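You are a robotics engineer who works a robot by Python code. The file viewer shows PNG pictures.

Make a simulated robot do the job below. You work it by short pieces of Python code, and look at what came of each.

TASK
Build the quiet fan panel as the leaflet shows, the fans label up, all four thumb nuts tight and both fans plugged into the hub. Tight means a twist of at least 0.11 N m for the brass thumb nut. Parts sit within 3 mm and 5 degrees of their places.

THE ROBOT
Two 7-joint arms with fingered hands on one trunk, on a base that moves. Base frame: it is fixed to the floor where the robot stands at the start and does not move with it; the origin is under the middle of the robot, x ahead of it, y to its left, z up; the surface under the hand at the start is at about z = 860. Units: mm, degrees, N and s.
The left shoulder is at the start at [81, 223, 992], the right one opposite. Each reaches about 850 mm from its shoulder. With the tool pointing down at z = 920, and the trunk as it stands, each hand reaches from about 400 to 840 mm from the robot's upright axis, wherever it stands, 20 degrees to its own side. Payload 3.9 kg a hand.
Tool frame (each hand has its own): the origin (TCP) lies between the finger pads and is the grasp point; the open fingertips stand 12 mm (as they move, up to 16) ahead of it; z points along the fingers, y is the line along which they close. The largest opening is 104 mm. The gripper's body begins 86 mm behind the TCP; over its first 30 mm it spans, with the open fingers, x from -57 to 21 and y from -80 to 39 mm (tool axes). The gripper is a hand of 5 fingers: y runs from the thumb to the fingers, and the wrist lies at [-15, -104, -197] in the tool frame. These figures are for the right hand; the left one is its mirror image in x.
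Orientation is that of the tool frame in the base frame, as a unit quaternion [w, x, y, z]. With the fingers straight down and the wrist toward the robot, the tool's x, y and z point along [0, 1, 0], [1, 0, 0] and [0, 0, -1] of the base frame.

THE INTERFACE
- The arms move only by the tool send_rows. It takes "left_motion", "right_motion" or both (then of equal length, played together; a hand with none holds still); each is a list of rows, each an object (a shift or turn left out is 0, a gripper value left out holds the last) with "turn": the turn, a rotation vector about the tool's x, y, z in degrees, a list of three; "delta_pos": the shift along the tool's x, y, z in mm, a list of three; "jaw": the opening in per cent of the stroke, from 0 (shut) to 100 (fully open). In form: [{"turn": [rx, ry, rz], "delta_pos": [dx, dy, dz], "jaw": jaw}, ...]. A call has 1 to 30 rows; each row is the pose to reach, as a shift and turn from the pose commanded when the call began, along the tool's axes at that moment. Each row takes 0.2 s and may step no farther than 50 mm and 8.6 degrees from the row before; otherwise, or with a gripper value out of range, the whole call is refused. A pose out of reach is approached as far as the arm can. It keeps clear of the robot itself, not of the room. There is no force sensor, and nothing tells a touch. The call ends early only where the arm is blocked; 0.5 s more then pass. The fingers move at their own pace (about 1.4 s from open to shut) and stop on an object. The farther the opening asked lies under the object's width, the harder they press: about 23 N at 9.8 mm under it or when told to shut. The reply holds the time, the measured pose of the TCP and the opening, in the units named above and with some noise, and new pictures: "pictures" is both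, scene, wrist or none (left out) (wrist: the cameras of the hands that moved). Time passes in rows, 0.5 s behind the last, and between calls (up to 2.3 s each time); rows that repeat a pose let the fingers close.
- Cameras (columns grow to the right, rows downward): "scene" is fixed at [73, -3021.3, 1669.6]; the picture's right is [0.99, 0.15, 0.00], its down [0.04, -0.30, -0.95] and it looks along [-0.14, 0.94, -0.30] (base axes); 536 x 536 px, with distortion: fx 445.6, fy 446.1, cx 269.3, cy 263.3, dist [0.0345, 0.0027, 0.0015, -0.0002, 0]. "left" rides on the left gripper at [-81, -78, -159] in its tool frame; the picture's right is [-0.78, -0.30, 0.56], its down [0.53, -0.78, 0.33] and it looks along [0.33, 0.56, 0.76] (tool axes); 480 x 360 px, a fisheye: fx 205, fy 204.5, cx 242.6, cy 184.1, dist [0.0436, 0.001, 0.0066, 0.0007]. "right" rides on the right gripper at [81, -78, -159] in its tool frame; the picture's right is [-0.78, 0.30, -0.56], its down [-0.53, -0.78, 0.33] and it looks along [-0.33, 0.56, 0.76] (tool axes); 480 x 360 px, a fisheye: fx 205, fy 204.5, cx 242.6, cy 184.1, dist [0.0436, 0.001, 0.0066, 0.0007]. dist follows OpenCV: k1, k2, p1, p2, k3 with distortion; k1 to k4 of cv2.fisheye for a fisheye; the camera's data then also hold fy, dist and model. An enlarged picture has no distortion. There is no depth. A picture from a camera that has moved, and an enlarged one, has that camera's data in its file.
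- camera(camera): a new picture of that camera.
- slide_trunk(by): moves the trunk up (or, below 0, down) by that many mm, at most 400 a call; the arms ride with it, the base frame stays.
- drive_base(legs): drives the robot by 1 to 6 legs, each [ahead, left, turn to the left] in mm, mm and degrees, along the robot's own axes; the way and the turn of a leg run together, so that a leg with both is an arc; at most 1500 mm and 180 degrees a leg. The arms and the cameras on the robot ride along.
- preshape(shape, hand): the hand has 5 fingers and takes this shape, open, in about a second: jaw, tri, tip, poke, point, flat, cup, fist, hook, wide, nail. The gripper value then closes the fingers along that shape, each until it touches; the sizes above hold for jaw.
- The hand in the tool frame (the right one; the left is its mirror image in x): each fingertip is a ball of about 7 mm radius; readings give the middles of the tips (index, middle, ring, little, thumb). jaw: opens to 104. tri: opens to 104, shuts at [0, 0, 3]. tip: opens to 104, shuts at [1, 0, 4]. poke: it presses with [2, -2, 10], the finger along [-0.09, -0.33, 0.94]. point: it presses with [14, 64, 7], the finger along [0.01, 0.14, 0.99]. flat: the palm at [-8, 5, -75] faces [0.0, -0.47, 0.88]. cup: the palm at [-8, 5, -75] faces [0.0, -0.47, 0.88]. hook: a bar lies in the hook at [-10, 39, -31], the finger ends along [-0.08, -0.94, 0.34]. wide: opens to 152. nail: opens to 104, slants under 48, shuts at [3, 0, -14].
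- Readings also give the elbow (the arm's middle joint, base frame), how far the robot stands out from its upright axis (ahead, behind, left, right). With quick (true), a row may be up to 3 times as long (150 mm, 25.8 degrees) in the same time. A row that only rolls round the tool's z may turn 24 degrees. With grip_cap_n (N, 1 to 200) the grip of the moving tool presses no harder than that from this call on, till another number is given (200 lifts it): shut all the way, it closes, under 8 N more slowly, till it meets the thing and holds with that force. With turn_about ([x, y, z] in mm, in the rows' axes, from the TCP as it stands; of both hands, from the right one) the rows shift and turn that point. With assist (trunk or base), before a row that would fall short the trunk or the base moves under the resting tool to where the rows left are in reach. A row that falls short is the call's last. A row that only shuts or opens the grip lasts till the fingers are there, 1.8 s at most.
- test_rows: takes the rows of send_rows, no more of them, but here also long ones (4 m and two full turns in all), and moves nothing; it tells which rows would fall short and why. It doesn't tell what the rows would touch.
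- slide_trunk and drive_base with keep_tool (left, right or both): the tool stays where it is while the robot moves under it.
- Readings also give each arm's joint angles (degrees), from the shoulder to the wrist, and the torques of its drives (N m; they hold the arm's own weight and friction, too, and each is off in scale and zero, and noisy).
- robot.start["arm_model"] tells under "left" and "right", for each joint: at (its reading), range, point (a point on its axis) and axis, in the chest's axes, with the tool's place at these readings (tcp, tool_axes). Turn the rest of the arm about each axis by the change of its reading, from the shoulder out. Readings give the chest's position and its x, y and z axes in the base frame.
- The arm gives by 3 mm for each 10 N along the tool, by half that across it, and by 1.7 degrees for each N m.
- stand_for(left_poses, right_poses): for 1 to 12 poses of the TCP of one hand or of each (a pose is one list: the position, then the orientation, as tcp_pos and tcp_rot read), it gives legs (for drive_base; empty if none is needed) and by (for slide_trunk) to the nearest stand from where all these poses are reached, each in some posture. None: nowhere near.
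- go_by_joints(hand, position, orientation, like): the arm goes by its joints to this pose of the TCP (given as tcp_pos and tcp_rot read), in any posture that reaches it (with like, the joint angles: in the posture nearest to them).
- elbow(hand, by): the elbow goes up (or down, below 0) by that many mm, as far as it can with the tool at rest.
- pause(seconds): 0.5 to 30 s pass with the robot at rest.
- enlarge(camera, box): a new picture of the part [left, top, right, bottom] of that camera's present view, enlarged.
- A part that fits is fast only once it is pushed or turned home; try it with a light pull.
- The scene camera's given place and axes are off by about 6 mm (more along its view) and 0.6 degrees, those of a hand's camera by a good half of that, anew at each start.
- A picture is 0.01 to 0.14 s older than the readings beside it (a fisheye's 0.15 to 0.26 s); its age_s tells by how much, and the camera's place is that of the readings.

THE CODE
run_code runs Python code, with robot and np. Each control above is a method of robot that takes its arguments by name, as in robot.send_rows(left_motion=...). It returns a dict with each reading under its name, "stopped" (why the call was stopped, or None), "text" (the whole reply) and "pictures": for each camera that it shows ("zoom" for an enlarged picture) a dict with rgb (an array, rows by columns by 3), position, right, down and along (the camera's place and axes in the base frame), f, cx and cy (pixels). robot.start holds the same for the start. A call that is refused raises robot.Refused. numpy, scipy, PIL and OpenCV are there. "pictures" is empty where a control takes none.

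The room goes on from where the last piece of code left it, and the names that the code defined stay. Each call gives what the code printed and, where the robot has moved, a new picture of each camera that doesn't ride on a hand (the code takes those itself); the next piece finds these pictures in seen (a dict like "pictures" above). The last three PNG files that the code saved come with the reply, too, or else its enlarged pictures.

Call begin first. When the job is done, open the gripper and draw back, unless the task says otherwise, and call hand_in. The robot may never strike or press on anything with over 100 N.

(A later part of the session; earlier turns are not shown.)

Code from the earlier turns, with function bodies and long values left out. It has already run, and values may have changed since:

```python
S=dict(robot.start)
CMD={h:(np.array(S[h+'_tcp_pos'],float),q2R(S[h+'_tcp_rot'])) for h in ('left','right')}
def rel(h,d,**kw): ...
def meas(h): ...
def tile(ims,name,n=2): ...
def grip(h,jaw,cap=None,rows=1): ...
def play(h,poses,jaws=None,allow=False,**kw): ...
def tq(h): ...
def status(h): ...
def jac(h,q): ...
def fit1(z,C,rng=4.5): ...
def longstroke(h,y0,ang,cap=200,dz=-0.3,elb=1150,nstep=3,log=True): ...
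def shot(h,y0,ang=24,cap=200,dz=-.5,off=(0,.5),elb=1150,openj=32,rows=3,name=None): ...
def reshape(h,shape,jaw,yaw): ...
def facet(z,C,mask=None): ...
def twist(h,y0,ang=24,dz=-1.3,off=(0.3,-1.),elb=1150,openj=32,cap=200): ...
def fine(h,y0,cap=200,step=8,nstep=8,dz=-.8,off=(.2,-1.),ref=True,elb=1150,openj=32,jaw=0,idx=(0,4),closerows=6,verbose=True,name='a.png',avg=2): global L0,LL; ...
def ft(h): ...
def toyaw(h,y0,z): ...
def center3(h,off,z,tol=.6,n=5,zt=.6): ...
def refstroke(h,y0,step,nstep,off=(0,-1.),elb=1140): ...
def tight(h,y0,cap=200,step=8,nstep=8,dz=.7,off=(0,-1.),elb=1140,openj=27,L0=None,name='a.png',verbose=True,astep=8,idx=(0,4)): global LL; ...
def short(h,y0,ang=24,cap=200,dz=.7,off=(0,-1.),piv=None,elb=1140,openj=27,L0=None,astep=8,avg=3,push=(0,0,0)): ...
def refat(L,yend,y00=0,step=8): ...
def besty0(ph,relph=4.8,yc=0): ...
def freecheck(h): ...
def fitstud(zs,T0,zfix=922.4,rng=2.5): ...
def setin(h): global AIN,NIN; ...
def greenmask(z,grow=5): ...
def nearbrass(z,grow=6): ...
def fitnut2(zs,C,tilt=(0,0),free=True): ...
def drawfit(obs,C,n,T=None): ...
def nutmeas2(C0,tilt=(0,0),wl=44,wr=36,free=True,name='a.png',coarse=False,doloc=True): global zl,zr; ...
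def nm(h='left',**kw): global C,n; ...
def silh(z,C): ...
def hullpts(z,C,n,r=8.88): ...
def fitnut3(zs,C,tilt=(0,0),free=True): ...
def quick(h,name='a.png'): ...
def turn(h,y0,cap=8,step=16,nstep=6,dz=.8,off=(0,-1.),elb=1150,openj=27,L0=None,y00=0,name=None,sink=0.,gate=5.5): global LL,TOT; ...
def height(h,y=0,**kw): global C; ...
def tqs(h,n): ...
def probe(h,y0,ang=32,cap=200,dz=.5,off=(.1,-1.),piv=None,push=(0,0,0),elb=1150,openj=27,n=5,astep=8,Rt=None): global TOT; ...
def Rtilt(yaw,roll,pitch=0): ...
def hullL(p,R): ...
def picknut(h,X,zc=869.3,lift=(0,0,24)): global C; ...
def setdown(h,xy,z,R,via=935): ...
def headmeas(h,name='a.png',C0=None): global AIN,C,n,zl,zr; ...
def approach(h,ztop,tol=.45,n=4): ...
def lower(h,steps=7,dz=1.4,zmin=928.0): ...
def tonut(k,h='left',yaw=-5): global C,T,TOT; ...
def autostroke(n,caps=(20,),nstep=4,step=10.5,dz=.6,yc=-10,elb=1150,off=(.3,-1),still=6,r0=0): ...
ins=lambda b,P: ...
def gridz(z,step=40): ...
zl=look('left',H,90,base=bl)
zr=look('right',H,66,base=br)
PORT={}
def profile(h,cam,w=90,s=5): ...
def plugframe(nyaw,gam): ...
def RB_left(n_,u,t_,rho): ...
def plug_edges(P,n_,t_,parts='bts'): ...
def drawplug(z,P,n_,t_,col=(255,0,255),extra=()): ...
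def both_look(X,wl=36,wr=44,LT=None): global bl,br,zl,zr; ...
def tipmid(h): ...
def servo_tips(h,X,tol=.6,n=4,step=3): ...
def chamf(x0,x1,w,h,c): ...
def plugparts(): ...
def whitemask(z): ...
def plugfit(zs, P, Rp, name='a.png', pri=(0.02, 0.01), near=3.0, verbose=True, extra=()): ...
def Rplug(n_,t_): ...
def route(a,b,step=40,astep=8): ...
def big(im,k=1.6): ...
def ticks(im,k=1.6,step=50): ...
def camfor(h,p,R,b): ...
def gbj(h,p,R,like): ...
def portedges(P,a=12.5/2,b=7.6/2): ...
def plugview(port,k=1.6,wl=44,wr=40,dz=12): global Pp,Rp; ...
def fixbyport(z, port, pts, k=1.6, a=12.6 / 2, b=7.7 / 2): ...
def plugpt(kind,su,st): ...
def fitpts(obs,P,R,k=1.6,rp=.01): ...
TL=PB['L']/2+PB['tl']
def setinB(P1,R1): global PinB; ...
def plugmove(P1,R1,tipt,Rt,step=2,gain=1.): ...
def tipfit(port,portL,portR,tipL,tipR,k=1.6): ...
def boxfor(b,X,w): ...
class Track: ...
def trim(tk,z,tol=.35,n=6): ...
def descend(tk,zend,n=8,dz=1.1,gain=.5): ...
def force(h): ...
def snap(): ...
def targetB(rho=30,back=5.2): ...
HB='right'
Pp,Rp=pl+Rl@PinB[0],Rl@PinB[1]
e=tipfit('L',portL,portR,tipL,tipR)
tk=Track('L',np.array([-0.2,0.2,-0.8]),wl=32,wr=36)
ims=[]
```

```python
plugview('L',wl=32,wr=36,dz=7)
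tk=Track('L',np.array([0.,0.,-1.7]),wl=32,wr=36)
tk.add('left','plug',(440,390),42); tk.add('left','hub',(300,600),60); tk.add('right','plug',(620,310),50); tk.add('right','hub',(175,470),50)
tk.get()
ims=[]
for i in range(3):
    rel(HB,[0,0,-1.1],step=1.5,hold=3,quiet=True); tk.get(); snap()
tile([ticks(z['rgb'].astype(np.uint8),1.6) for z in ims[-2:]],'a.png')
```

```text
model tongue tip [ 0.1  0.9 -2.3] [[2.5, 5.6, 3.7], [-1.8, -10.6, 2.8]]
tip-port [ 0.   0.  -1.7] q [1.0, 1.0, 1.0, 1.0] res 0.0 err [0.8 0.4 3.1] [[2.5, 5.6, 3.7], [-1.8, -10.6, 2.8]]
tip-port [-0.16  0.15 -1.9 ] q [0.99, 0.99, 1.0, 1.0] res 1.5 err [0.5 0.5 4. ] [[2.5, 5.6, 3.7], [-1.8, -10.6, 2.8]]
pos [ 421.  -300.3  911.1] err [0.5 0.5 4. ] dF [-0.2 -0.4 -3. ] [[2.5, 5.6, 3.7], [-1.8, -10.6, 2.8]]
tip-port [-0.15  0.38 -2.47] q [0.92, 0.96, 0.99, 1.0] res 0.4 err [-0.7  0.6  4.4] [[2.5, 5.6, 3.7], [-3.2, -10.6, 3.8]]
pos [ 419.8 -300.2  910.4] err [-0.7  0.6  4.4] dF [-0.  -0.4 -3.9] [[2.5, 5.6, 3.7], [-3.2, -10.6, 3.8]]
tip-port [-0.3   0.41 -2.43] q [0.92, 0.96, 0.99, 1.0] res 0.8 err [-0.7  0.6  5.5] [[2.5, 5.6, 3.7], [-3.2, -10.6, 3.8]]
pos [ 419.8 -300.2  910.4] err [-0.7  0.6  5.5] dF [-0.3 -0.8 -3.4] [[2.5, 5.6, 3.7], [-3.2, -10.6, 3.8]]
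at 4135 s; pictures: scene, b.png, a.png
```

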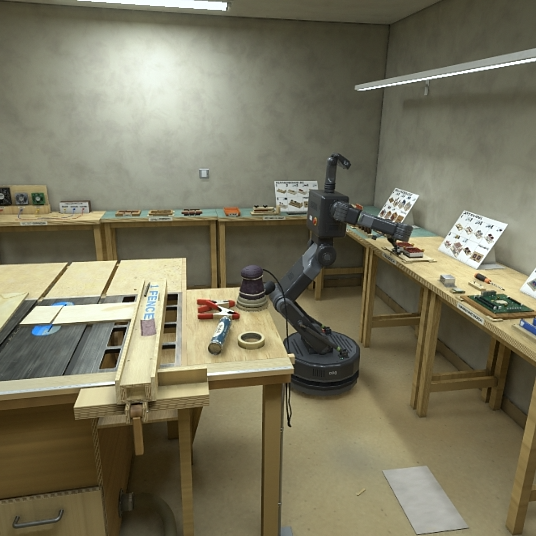

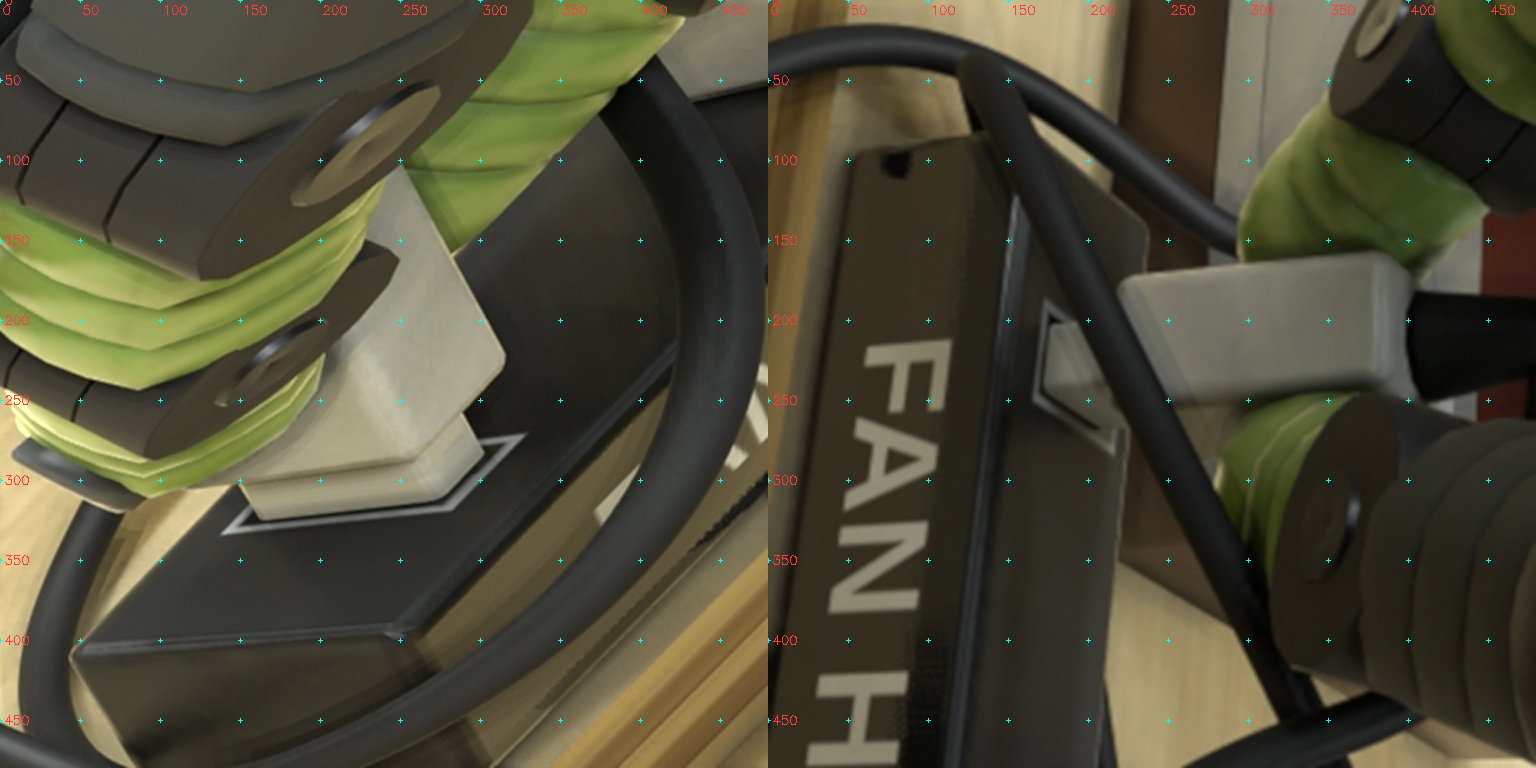

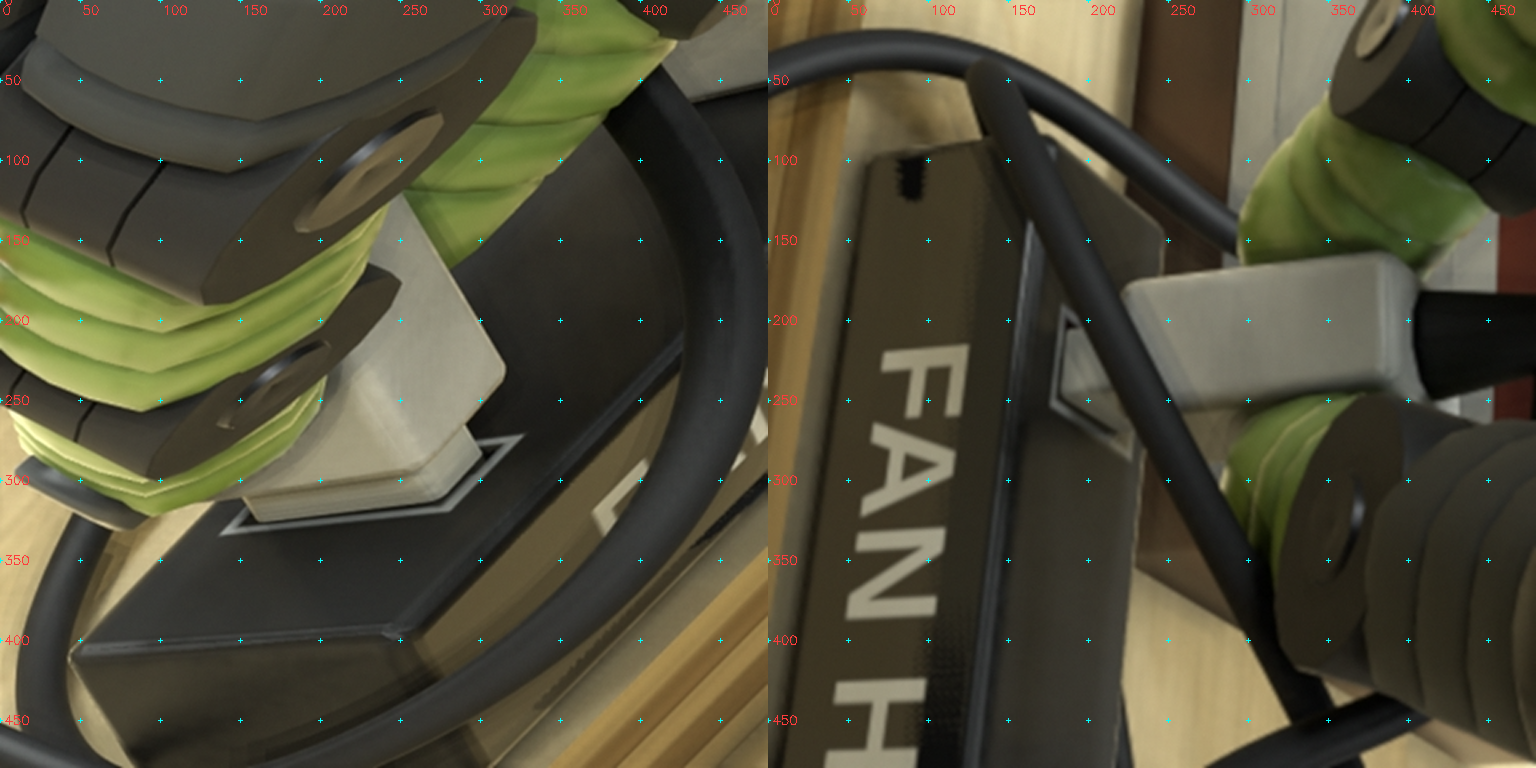

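```python
p_,R_=CMD[HB][0],CMD[HB][1]
play(HB,[(p_,R_)]*4,[0]*4,grip_cap_n=18)
tk.get(); ims=[]
for i in range(3):
    e=tk.e.copy(); rel(HB,[-e[0]*.3,-e[1]*.3,-1.3],step=1.5,hold=3,quiet=True); e2=tk.get(); snap()
    if abs(e2[2]-e[2])>2.5: break
tile([ticks(z['rgb'].astype(np.uint8),1.6) for z in ims[-2:]],'a.png')
```

```text
tip-port [ 0.13  0.81 -2.06] q [0.88, 0.9, 0.98, 1.0] res 0.9 err [0.3 1.8 4.2] [[1.0, 6.6, 4.3], [-4.2, -9.6, 2.5]]
tip-port [-0.05  0.84 -2.23] q [0.88, 0.92, 0.97, 0.99] res 0.6 err [-0.2  1.9  5.2] [[1.0, 6.6, 4.3], [-5.6, -10.4, 1.9]]
pos [ 420.3 -299.1  908.8] err [-0.2  1.9  5.2] dF [ 0.1 -1.8 -3.2] [[1.0, 6.6, 4.3], [-5.6, -10.4, 1.9]]
tip-port [-0.07  1.09 -2.71] q [0.87, 0.86, 0.97, 0.99] res 1.2 err [-0.3  1.2  5.3] [[1.0, 6.6, 4.3], [-5.6, -10.4, 1.9]]
pos [ 420.2 -300.   907.6] err [-0.3  1.2  5.3] dF [-0.1 -1.9 -4.2] [[1.0, 6.6, 4.3], [-5.6, -10.4, 1.9]]
tip-port [ 0.2   1.11 -3.03] q [0.85, 0.74, 0.96, 0.99] res 0.5 err [-0.8  1.   6.5] [[1.0, 6.6, 4.3], [-5.6, -10.4, 1.9]]
pos [ 419.7 -300.6  907.5] err [-0.8  1.   6.5] dF [ 0.4 -1.5 -5.7] [[1.0, 6.6, 4.3], [-5.6, -10.4, 1.9]]
at 4138 s; pictures: scene, a.png
```

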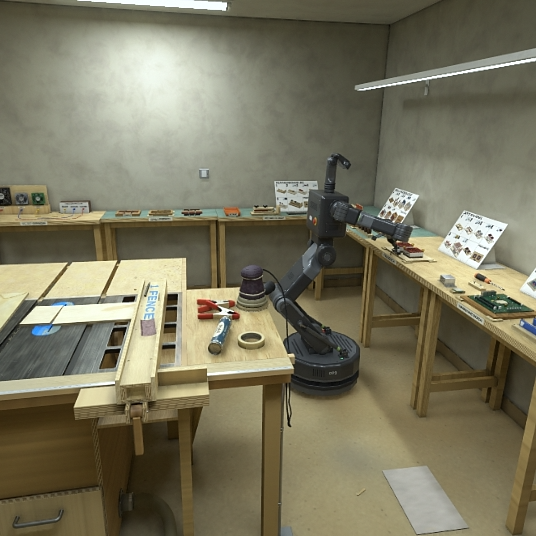

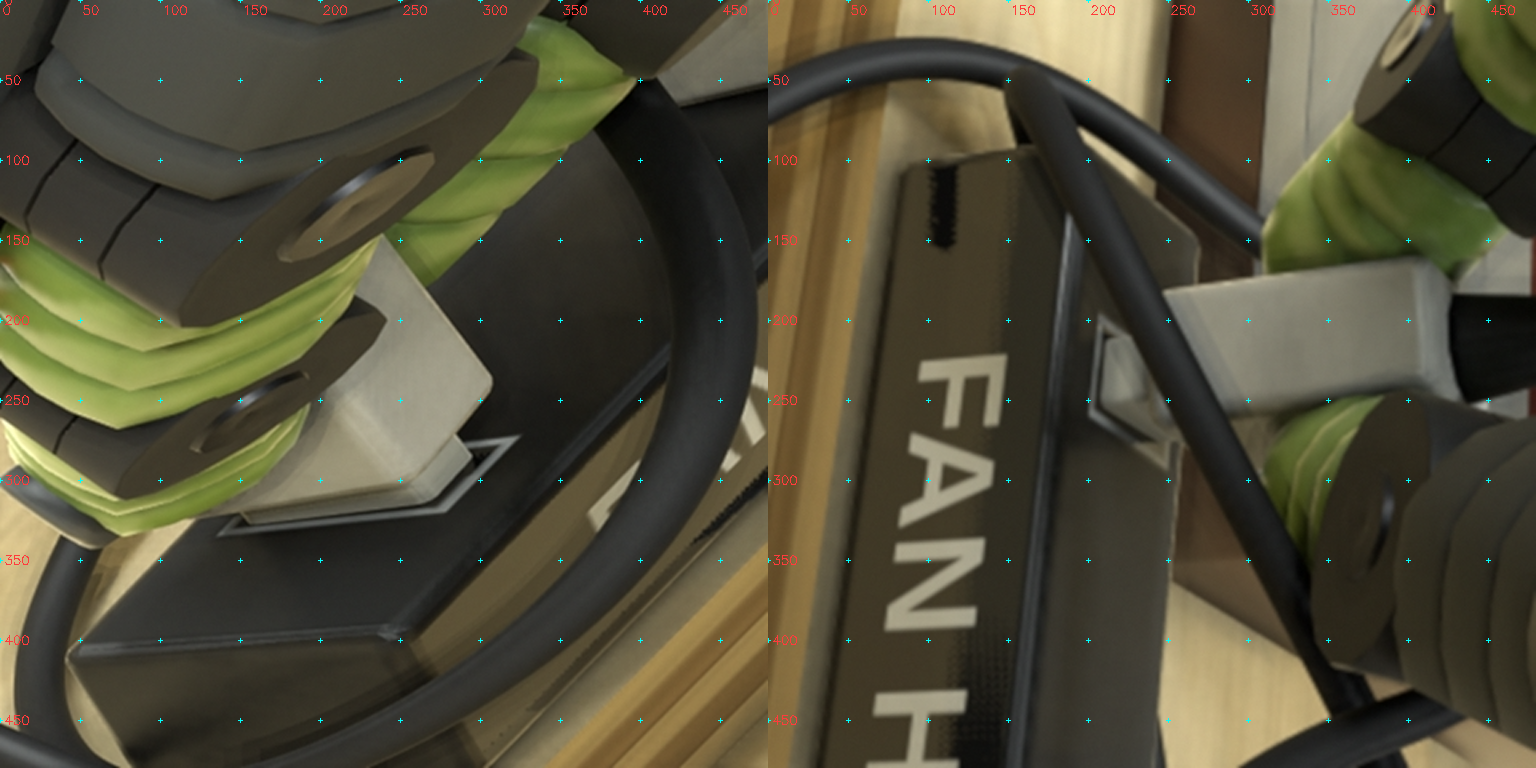

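```python
plugview('L',wl=32,wr=40,dz=9)
print(np.round(Rp,2)); status(HB)
```

```text
model tongue tip [-1.5  0.8 -6.1] [[1.0, 6.6, 4.3], [-5.6, -10.4, 1.9]]
[[ 0.   -1.   -0.01]
 [ 0.01 -0.01  1.  ]
 [-1.   -0.    0.01]]
right t 4138.4 pos [ 419.7 -300.6  907.5] err [-0.8  1.   6.5] [ 0.3 -0.1  0.3] yaw 79.2 gap 1.9 J [75, 34, -95, 114, 25, -40, 19] elb [ 248 -710 1106]
at 4138 s; pictures: a.png, b.png
```

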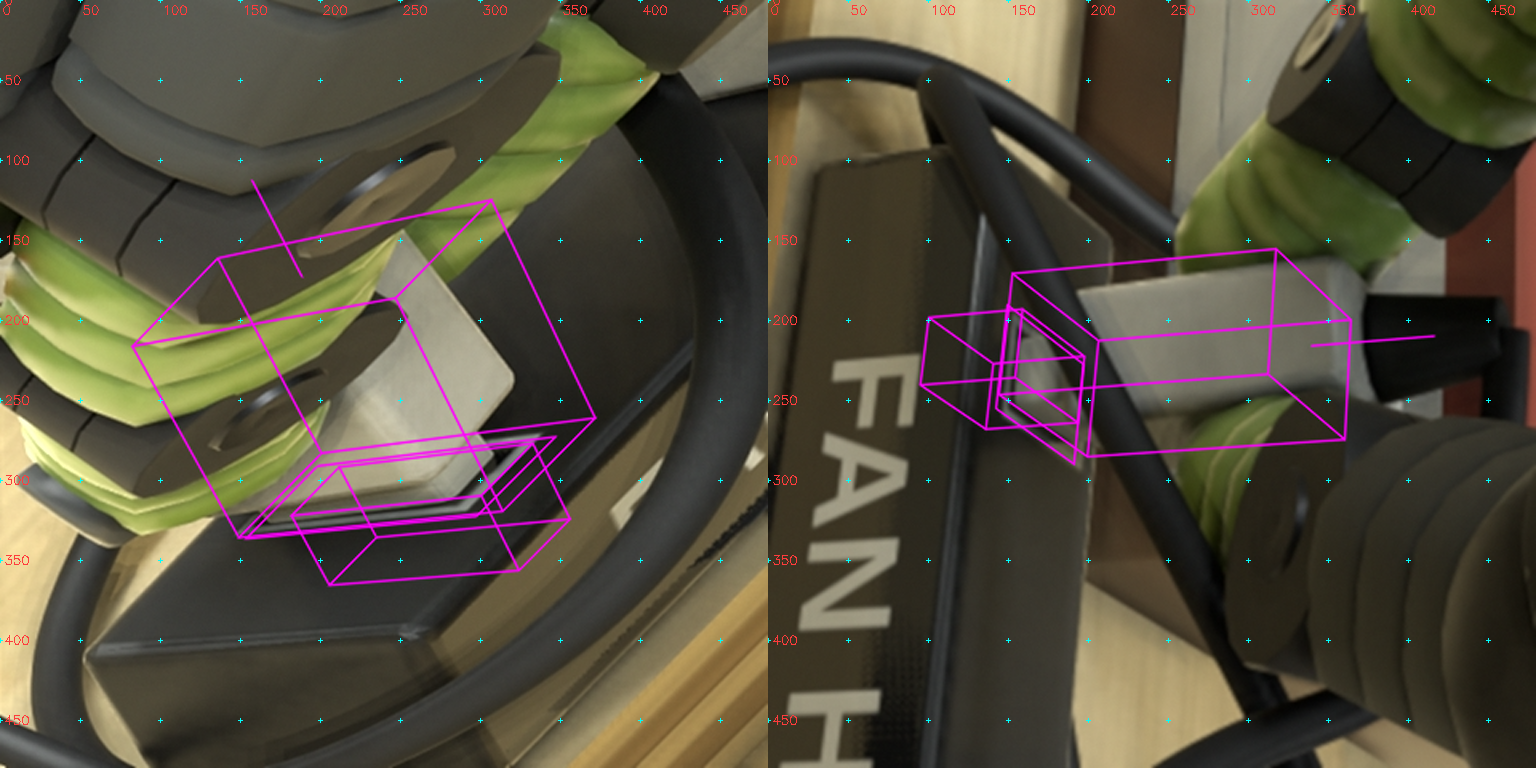

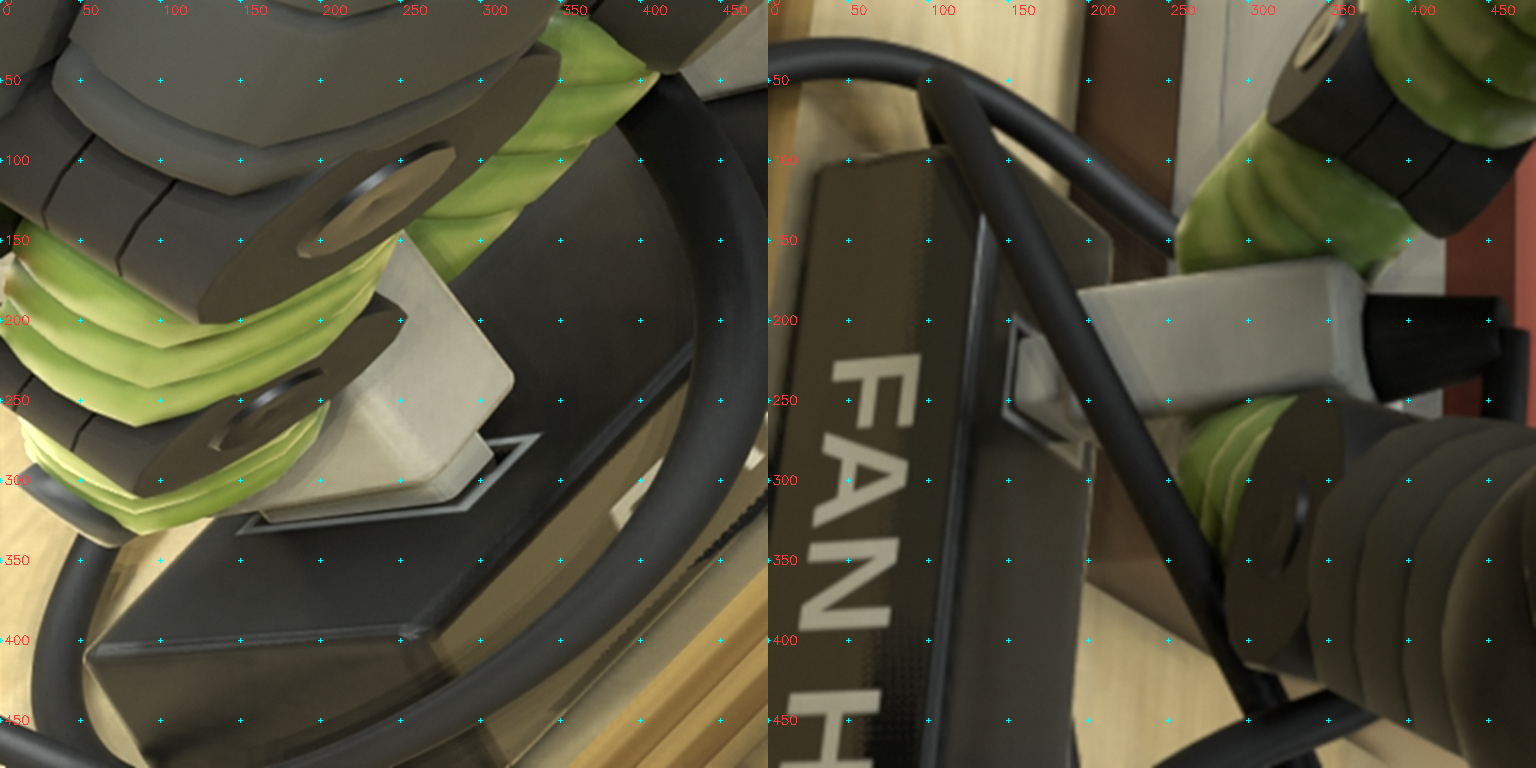

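```python
fixbyport(zl,'L',{(1,1):(236,535),(-1,1):(467,510),(-1,-1):(541,433)})
fixbyport(zr,'L',{(-1,1):(246,314),(-1,-1):(235,412),(1,-1):(313,469)})
ob=[(zl,plugpt('front',1,-1),(513,380),1),(zl,plugpt('front',1,1),(427,480),1),(zl,plugpt('rear',1,-1),(403,232),.5),(zl,plugpt('front',-1,1),(212,515),.3),
    (zr,plugpt('rear',1,1),(567,262),1),(zr,plugpt('rear',1,-1),(565,388),.7),(zr,plugpt('front',1,1),(310,292),.7)]
P1,R1=fitpts(ob,Pp,Rp)
print('tip',np.round(P1+R1[:,0]*TL-PORT['L'],1),'axis',np.round(R1[:,0],3)); print(np.round(R1,2))
tile([ticks(drawplug(z,P1,R1[:,0],R1[:,2],extra=portedges(PORT['L'])),1.6) for z in (zl,zr)],'a.png')
```

```text
port res px [[-1.4, -0.1], [-1.1, 1.2], [2.6, -1.1]]
port res px [[0.1, -2.7], [-0.1, 1.8], [0.0, 0.9]]
res mm [0.61 0.24 1.55 0.44 0.28 0.66 0.29] w [ 2.5  0.1  2.5 -2.8  2.7 -2.6]
tip [ 0.1  0.1 -3.6] axis [-0.043 -0.043 -0.998]
[[-0.04 -1.    0.04]
 [-0.04  0.04  1.  ]
 [-1.    0.04 -0.04]]
at 4138 s; pictures: a.png
```

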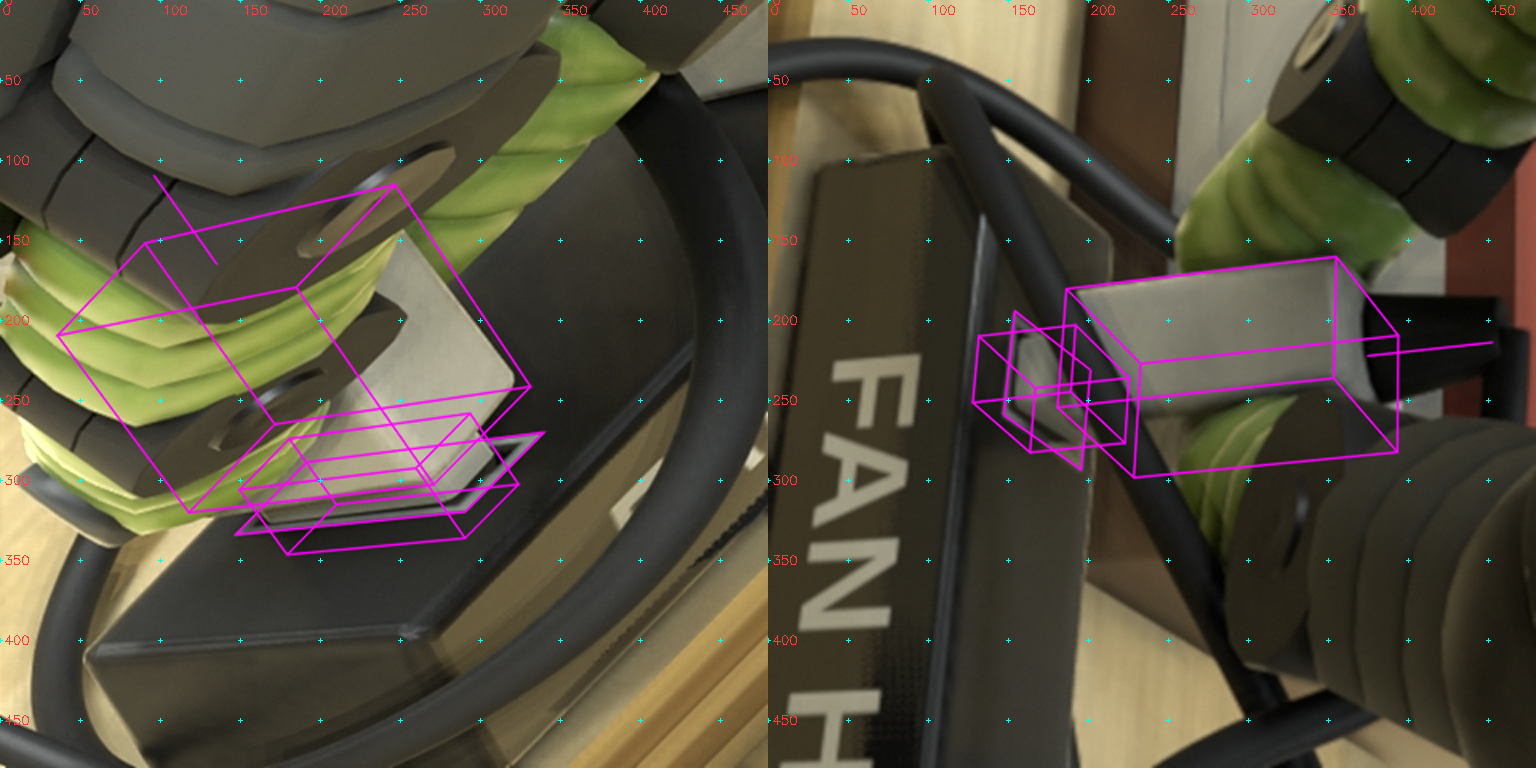

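```python
tk=Track('L',np.array([0.,0.,-3.5]),wl=32,wr=40)
tk.add('left','plug',(460,400),42); tk.add('left','hub',(320,600),60); tk.add('right','plug',(540,320),50); tk.add('right','hub',(110,500),50)
tk.get(); ims=[]
rel(HB,[-1.0,-1.0,0],step=1.5,hold=3,quiet=True); tk.get(); snap()
for i in range(2):
    e=tk.e.copy(); rel(HB,[0,0,-1.3],step=1.5,hold=3,quiet=True); e2=tk.get(); snap()
    if abs(e2[2]-e[2])>2.5: break
tile([ticks(z['rgb'].astype(np.uint8),1.6) for z in ims[-2:]],'a.png')
```

```text
tip-port [ 0.14 -0.07 -3.55] q [0.99, 0.99, 1.0, 0.99] res 0.1 err [-0.8  1.   6.5] [[1.0, 6.6, 4.3], [-5.6, -10.4, 1.9]]
tip-port [-0.52 -0.22 -4.35] q [0.89, 0.92, 0.99, 1.0] res 3.3 err [-0.3  2.7  5.5] [[1.0, 6.6, 4.3], [-5.6, -10.4, 1.9]]
pos [ 419.2 -299.9  906.5] err [-0.3  2.7  5.5] dF [-0.6 -2.6 -5.7] [[1.0, 6.6, 4.3], [-5.6, -10.4, 1.9]]
tip-port [-0.74 -0.09 -4.62] q [0.88, 0.88, 0.97, 0.99] res 5.1 err [-0.8  2.6  6.7] [[1.0, 6.6, 4.3], [-5.6, -10.4, 1.9]]
pos [ 418.7 -300.   906.4] err [-0.8  2.6  6.7] dF [-0.2 -2.4 -6.2] [[1.0, 6.6, 4.3], [-5.6, -10.4, 1.9]]
tip-port [ 0.55  0.02 -7.62] q [0.85, 0.75, 0.96, 0.99] res 11.4 err [-1.   2.4  6.3] [[1.0, 6.6, 4.3], [-5.6, -10.4, 1.9]]
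pos [ 418.5 -300.2  904.7] err [-1.   2.4  6.3] dF [-0.7 -2.7 -4.4] [[1.0, 6.6, 4.3], [-5.6, -10.4, 1.9]]
at 4141 s; pictures: scene, a.png
```

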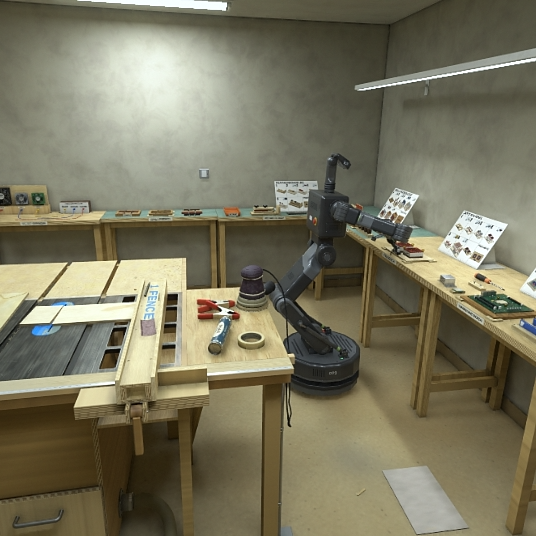

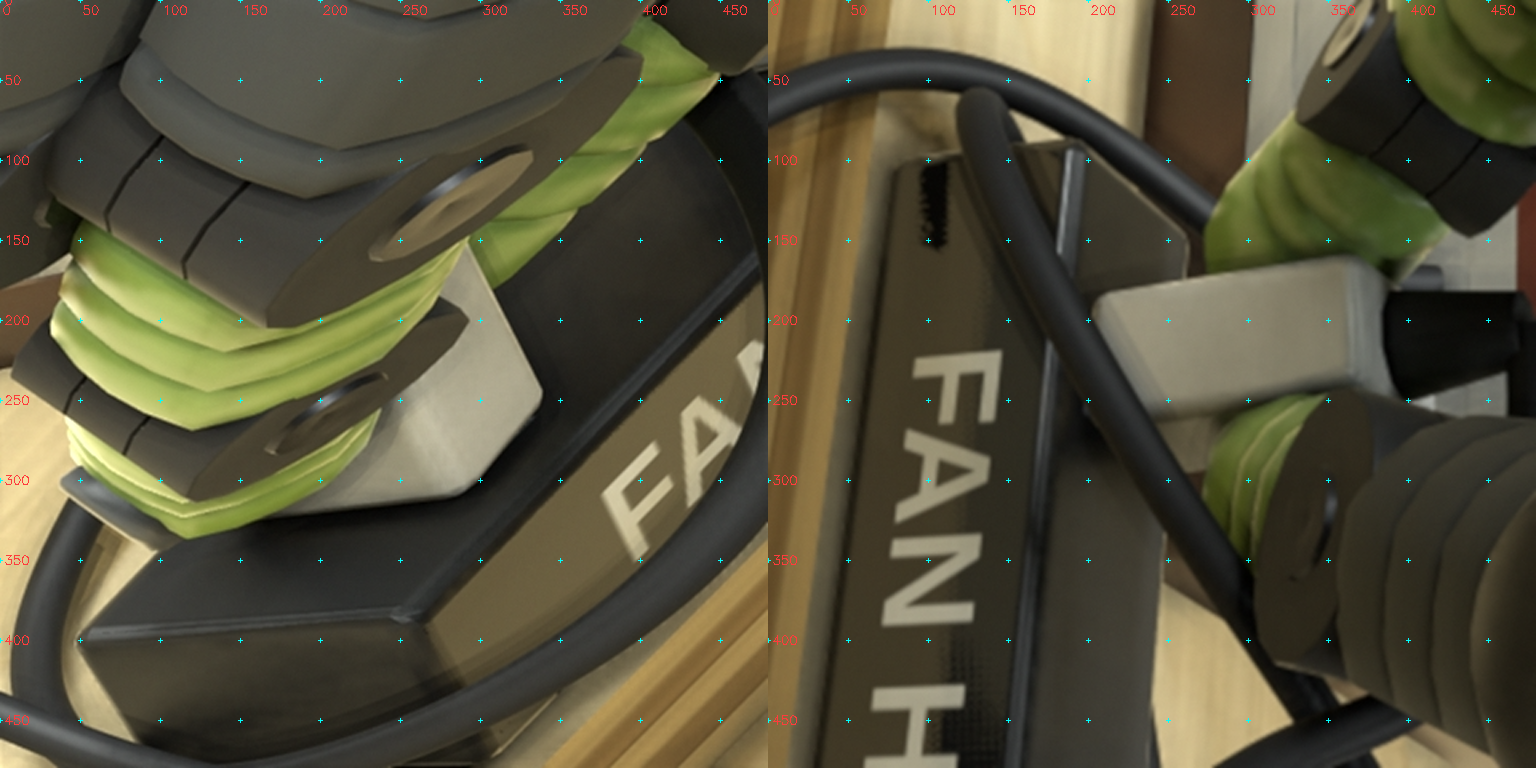

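```python
ims=[]
rel(HB,[0.5,0.5,-2.0],step=1.5,hold=3,quiet=True); snap()
rel(HB,[0,1.0,6.5],step=1.5,hold=3,quiet=True); 
p_,R_=CMD[HB][0],CMD[HB][1]
play(HB,[(p_,R_)]*5,[0]*5,grip_cap_n=2); snap()
rel(HB,[0,0,6.0],step=1.5,hold=3,quiet=True); snap()
tile([ticks(z['rgb'].astype(np.uint8),1.6) for z in ims[:2]],'a.png')
tile([ticks(z['rgb'].astype(np.uint8),1.6) for z in ims[2:4]],'b.png')
tile([ticks(z['rgb'].astype(np.uint8),1.6) for z in ims[4:]],'c.png')
```

```text
pos [ 419.4 -299.4  903.4] err [-0.6  2.7  7. ] dF [ 0.4 -1.8 -6. ] [[1.0, 6.6, 4.3], [-5.6, -10.4, 1.9]]
pos [ 420.5 -301.7  905.5] err [ 0.5 -0.6  2.6] dF [-0.2 -0.5 -1.5] [[1.4, 8.0, 5.1], [-2.7, -11.8, 4.2]]
pos [ 420.5 -301.2  908.6] err [ 0.5 -0.1 -0.3] dF [-0.4  0.3  3. ] [[1.4, 8.0, 5.1], [-1.0, -12.8, 4.1]]
at 4147 s; pictures: scene, a.png, b.png, c.png
```

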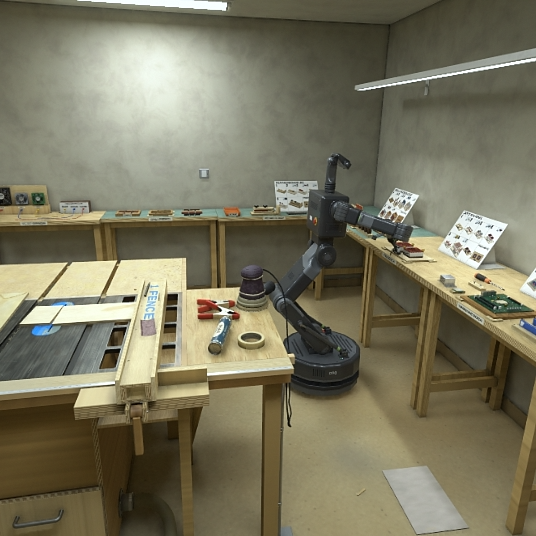

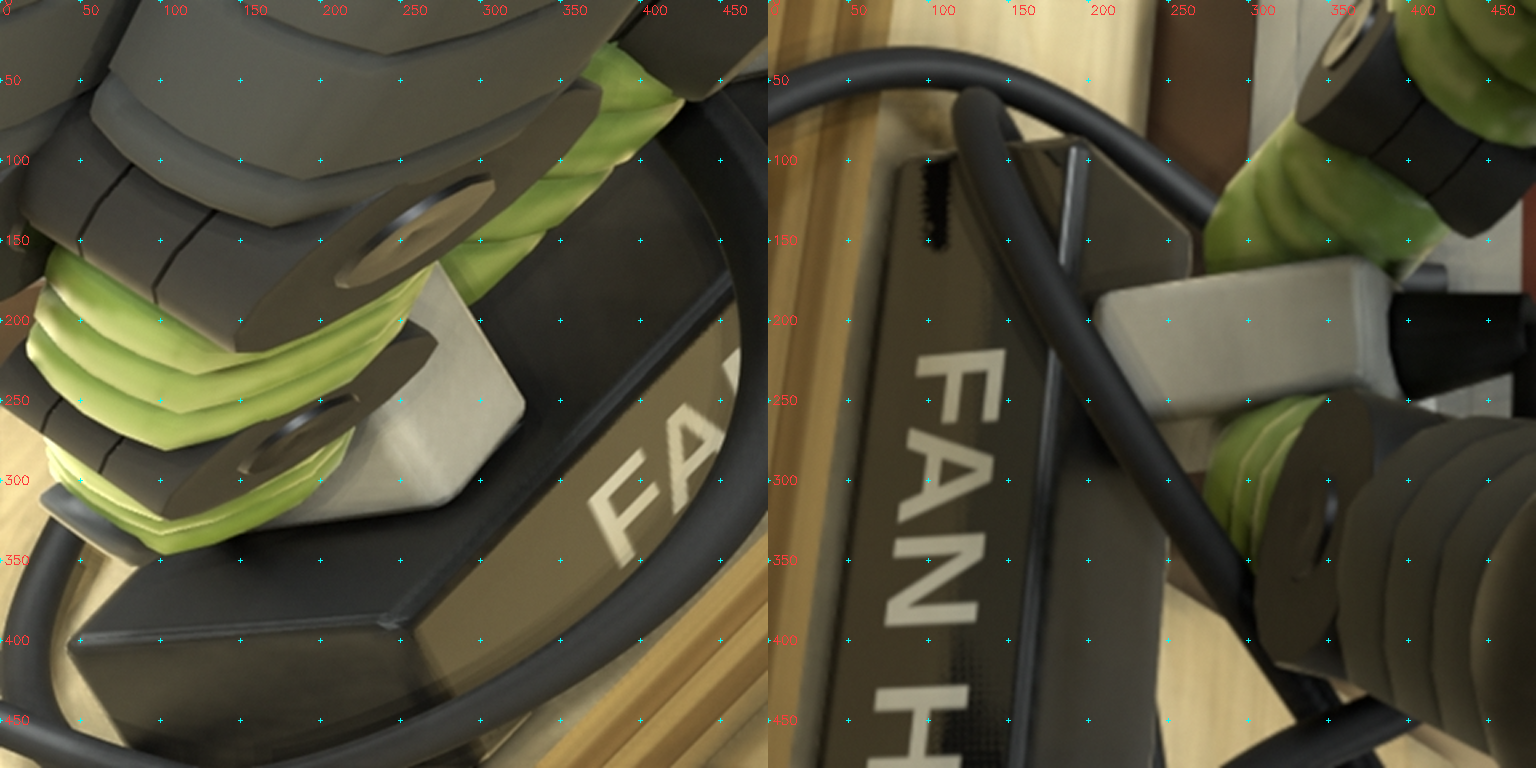

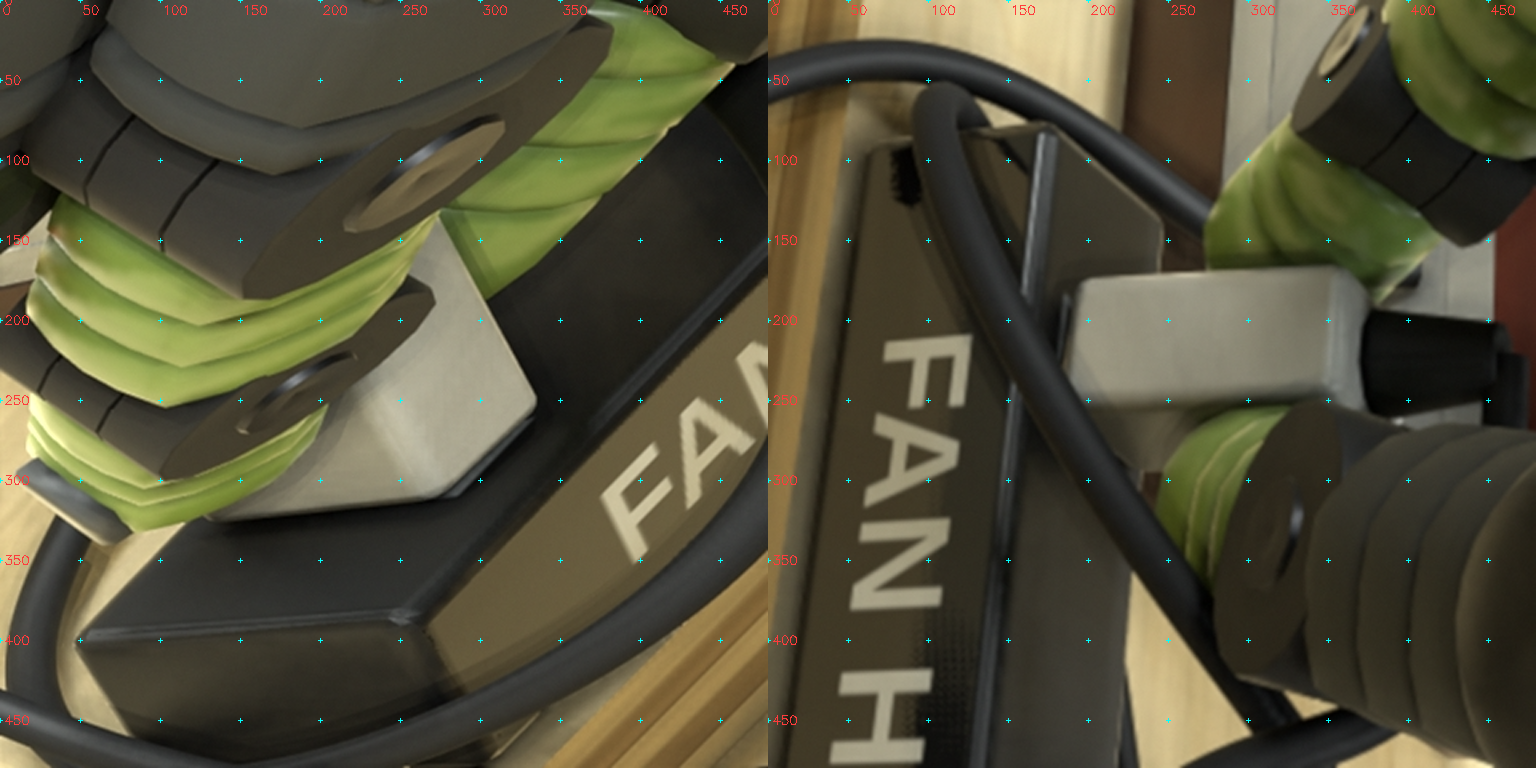

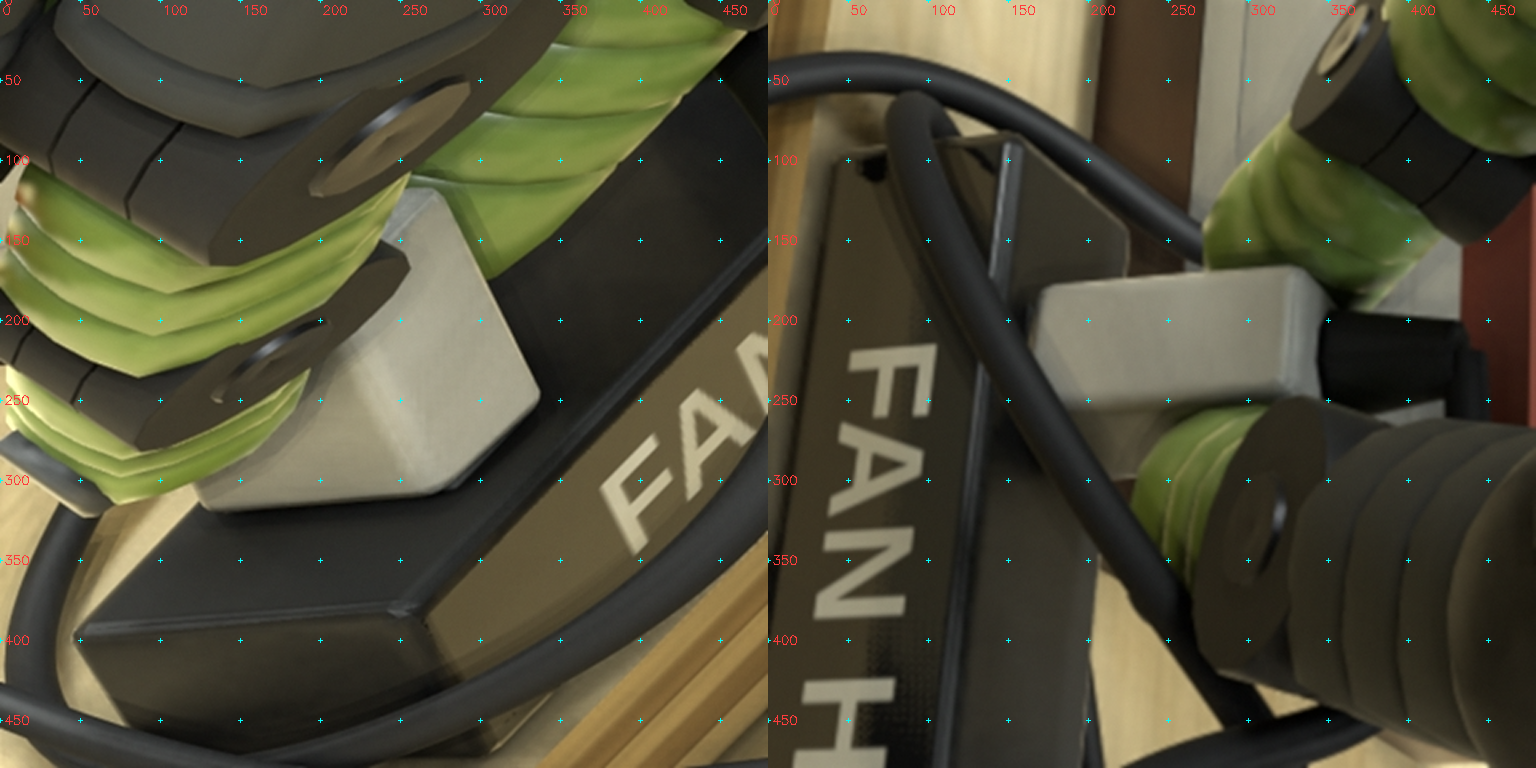

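```python
grip(HB,18,cap=8,rows=4)
both_look(PORT['L']+[0,-15,20],110,110)
tile([ticks(z['rgb'].astype(np.uint8),1.6) for z in (zl,zr)],'a.png')
print(ft(HB).tolist()); print(np.round(meas(HB)[1],2))
```

```text
right t 4148.6 pos [ 420.3 -300.6  910.5] err [0.3 0.5 1.6] [0.2 0.1 0.1] yaw 79.0 gap 20.7 J [75, 34, -95, 114, 26, -41, 19] elb [ 249 -710 1110]
[[-0.6, 16.2, 3.9], [-0.3, -18.3, 2.6]]
[[-0.81  0.19  0.55]
 [ 0.25  0.97  0.05]
 [-0.52  0.18 -0.83]]
at 4149 s; pictures: scene, a.png
```

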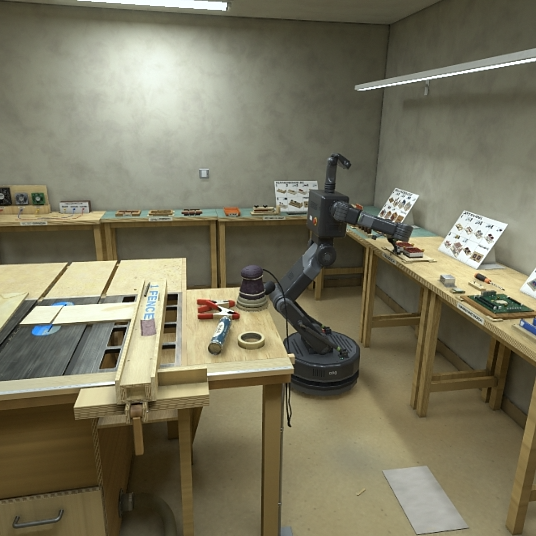

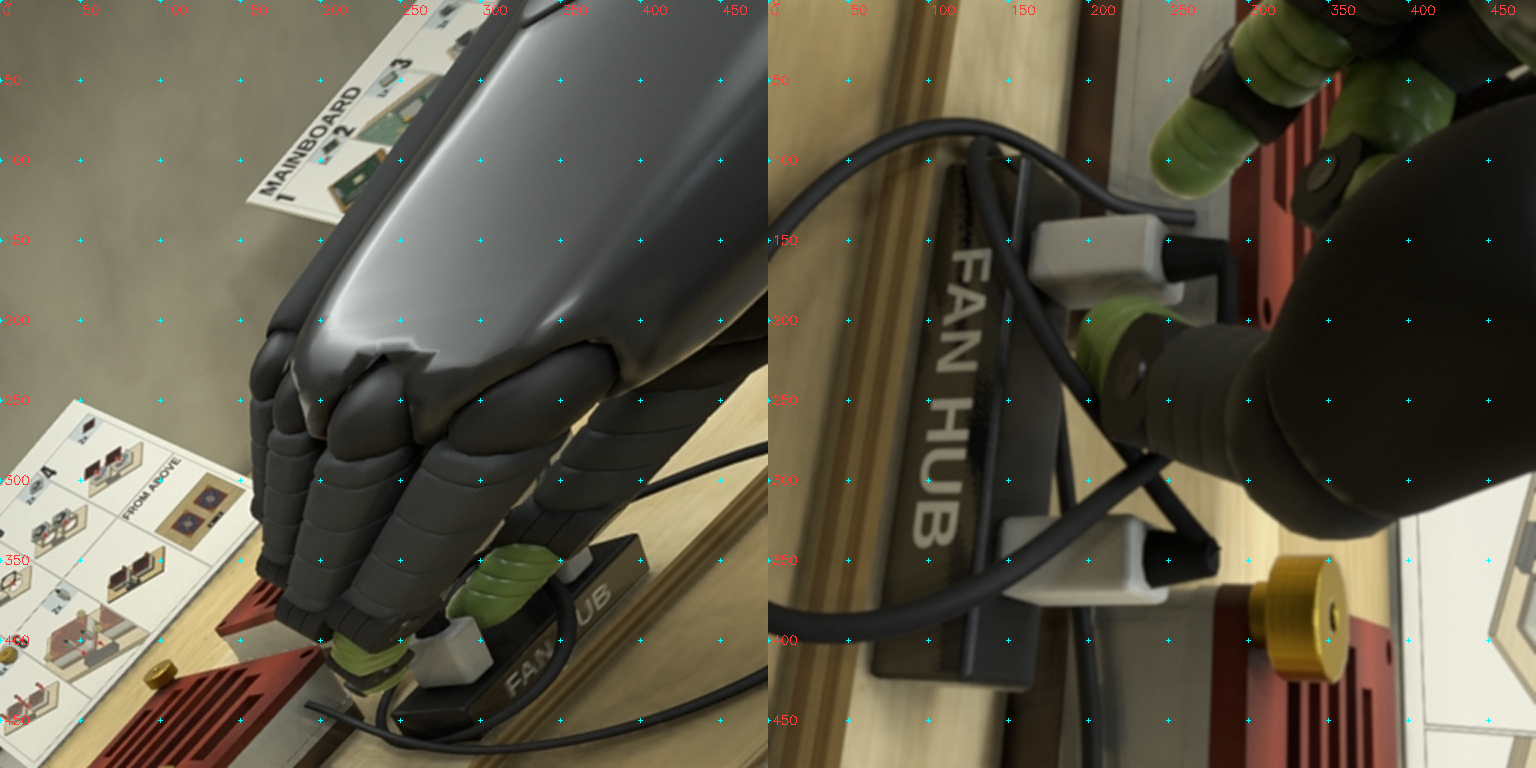

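```python
rel(HB,[-7,0,18],step=4,hold=2)
both_look(PORT['L']+[0,-15,20],110,110)
tile([ticks(z['rgb'].astype(np.uint8),1.6) for z in (zl,zr)],'a.png')
```

```text
right t 4150.1 pos [ 412.6 -301.6  930.1] err [-0.4 -0.5  3.2] [0.2 0.1 0.1] yaw 79.0 gap 20.5 J [77, 35, -94, 117, 29, -43, 19] elb [ 246 -714 1122]
at 4150 s; pictures: scene, a.png
```

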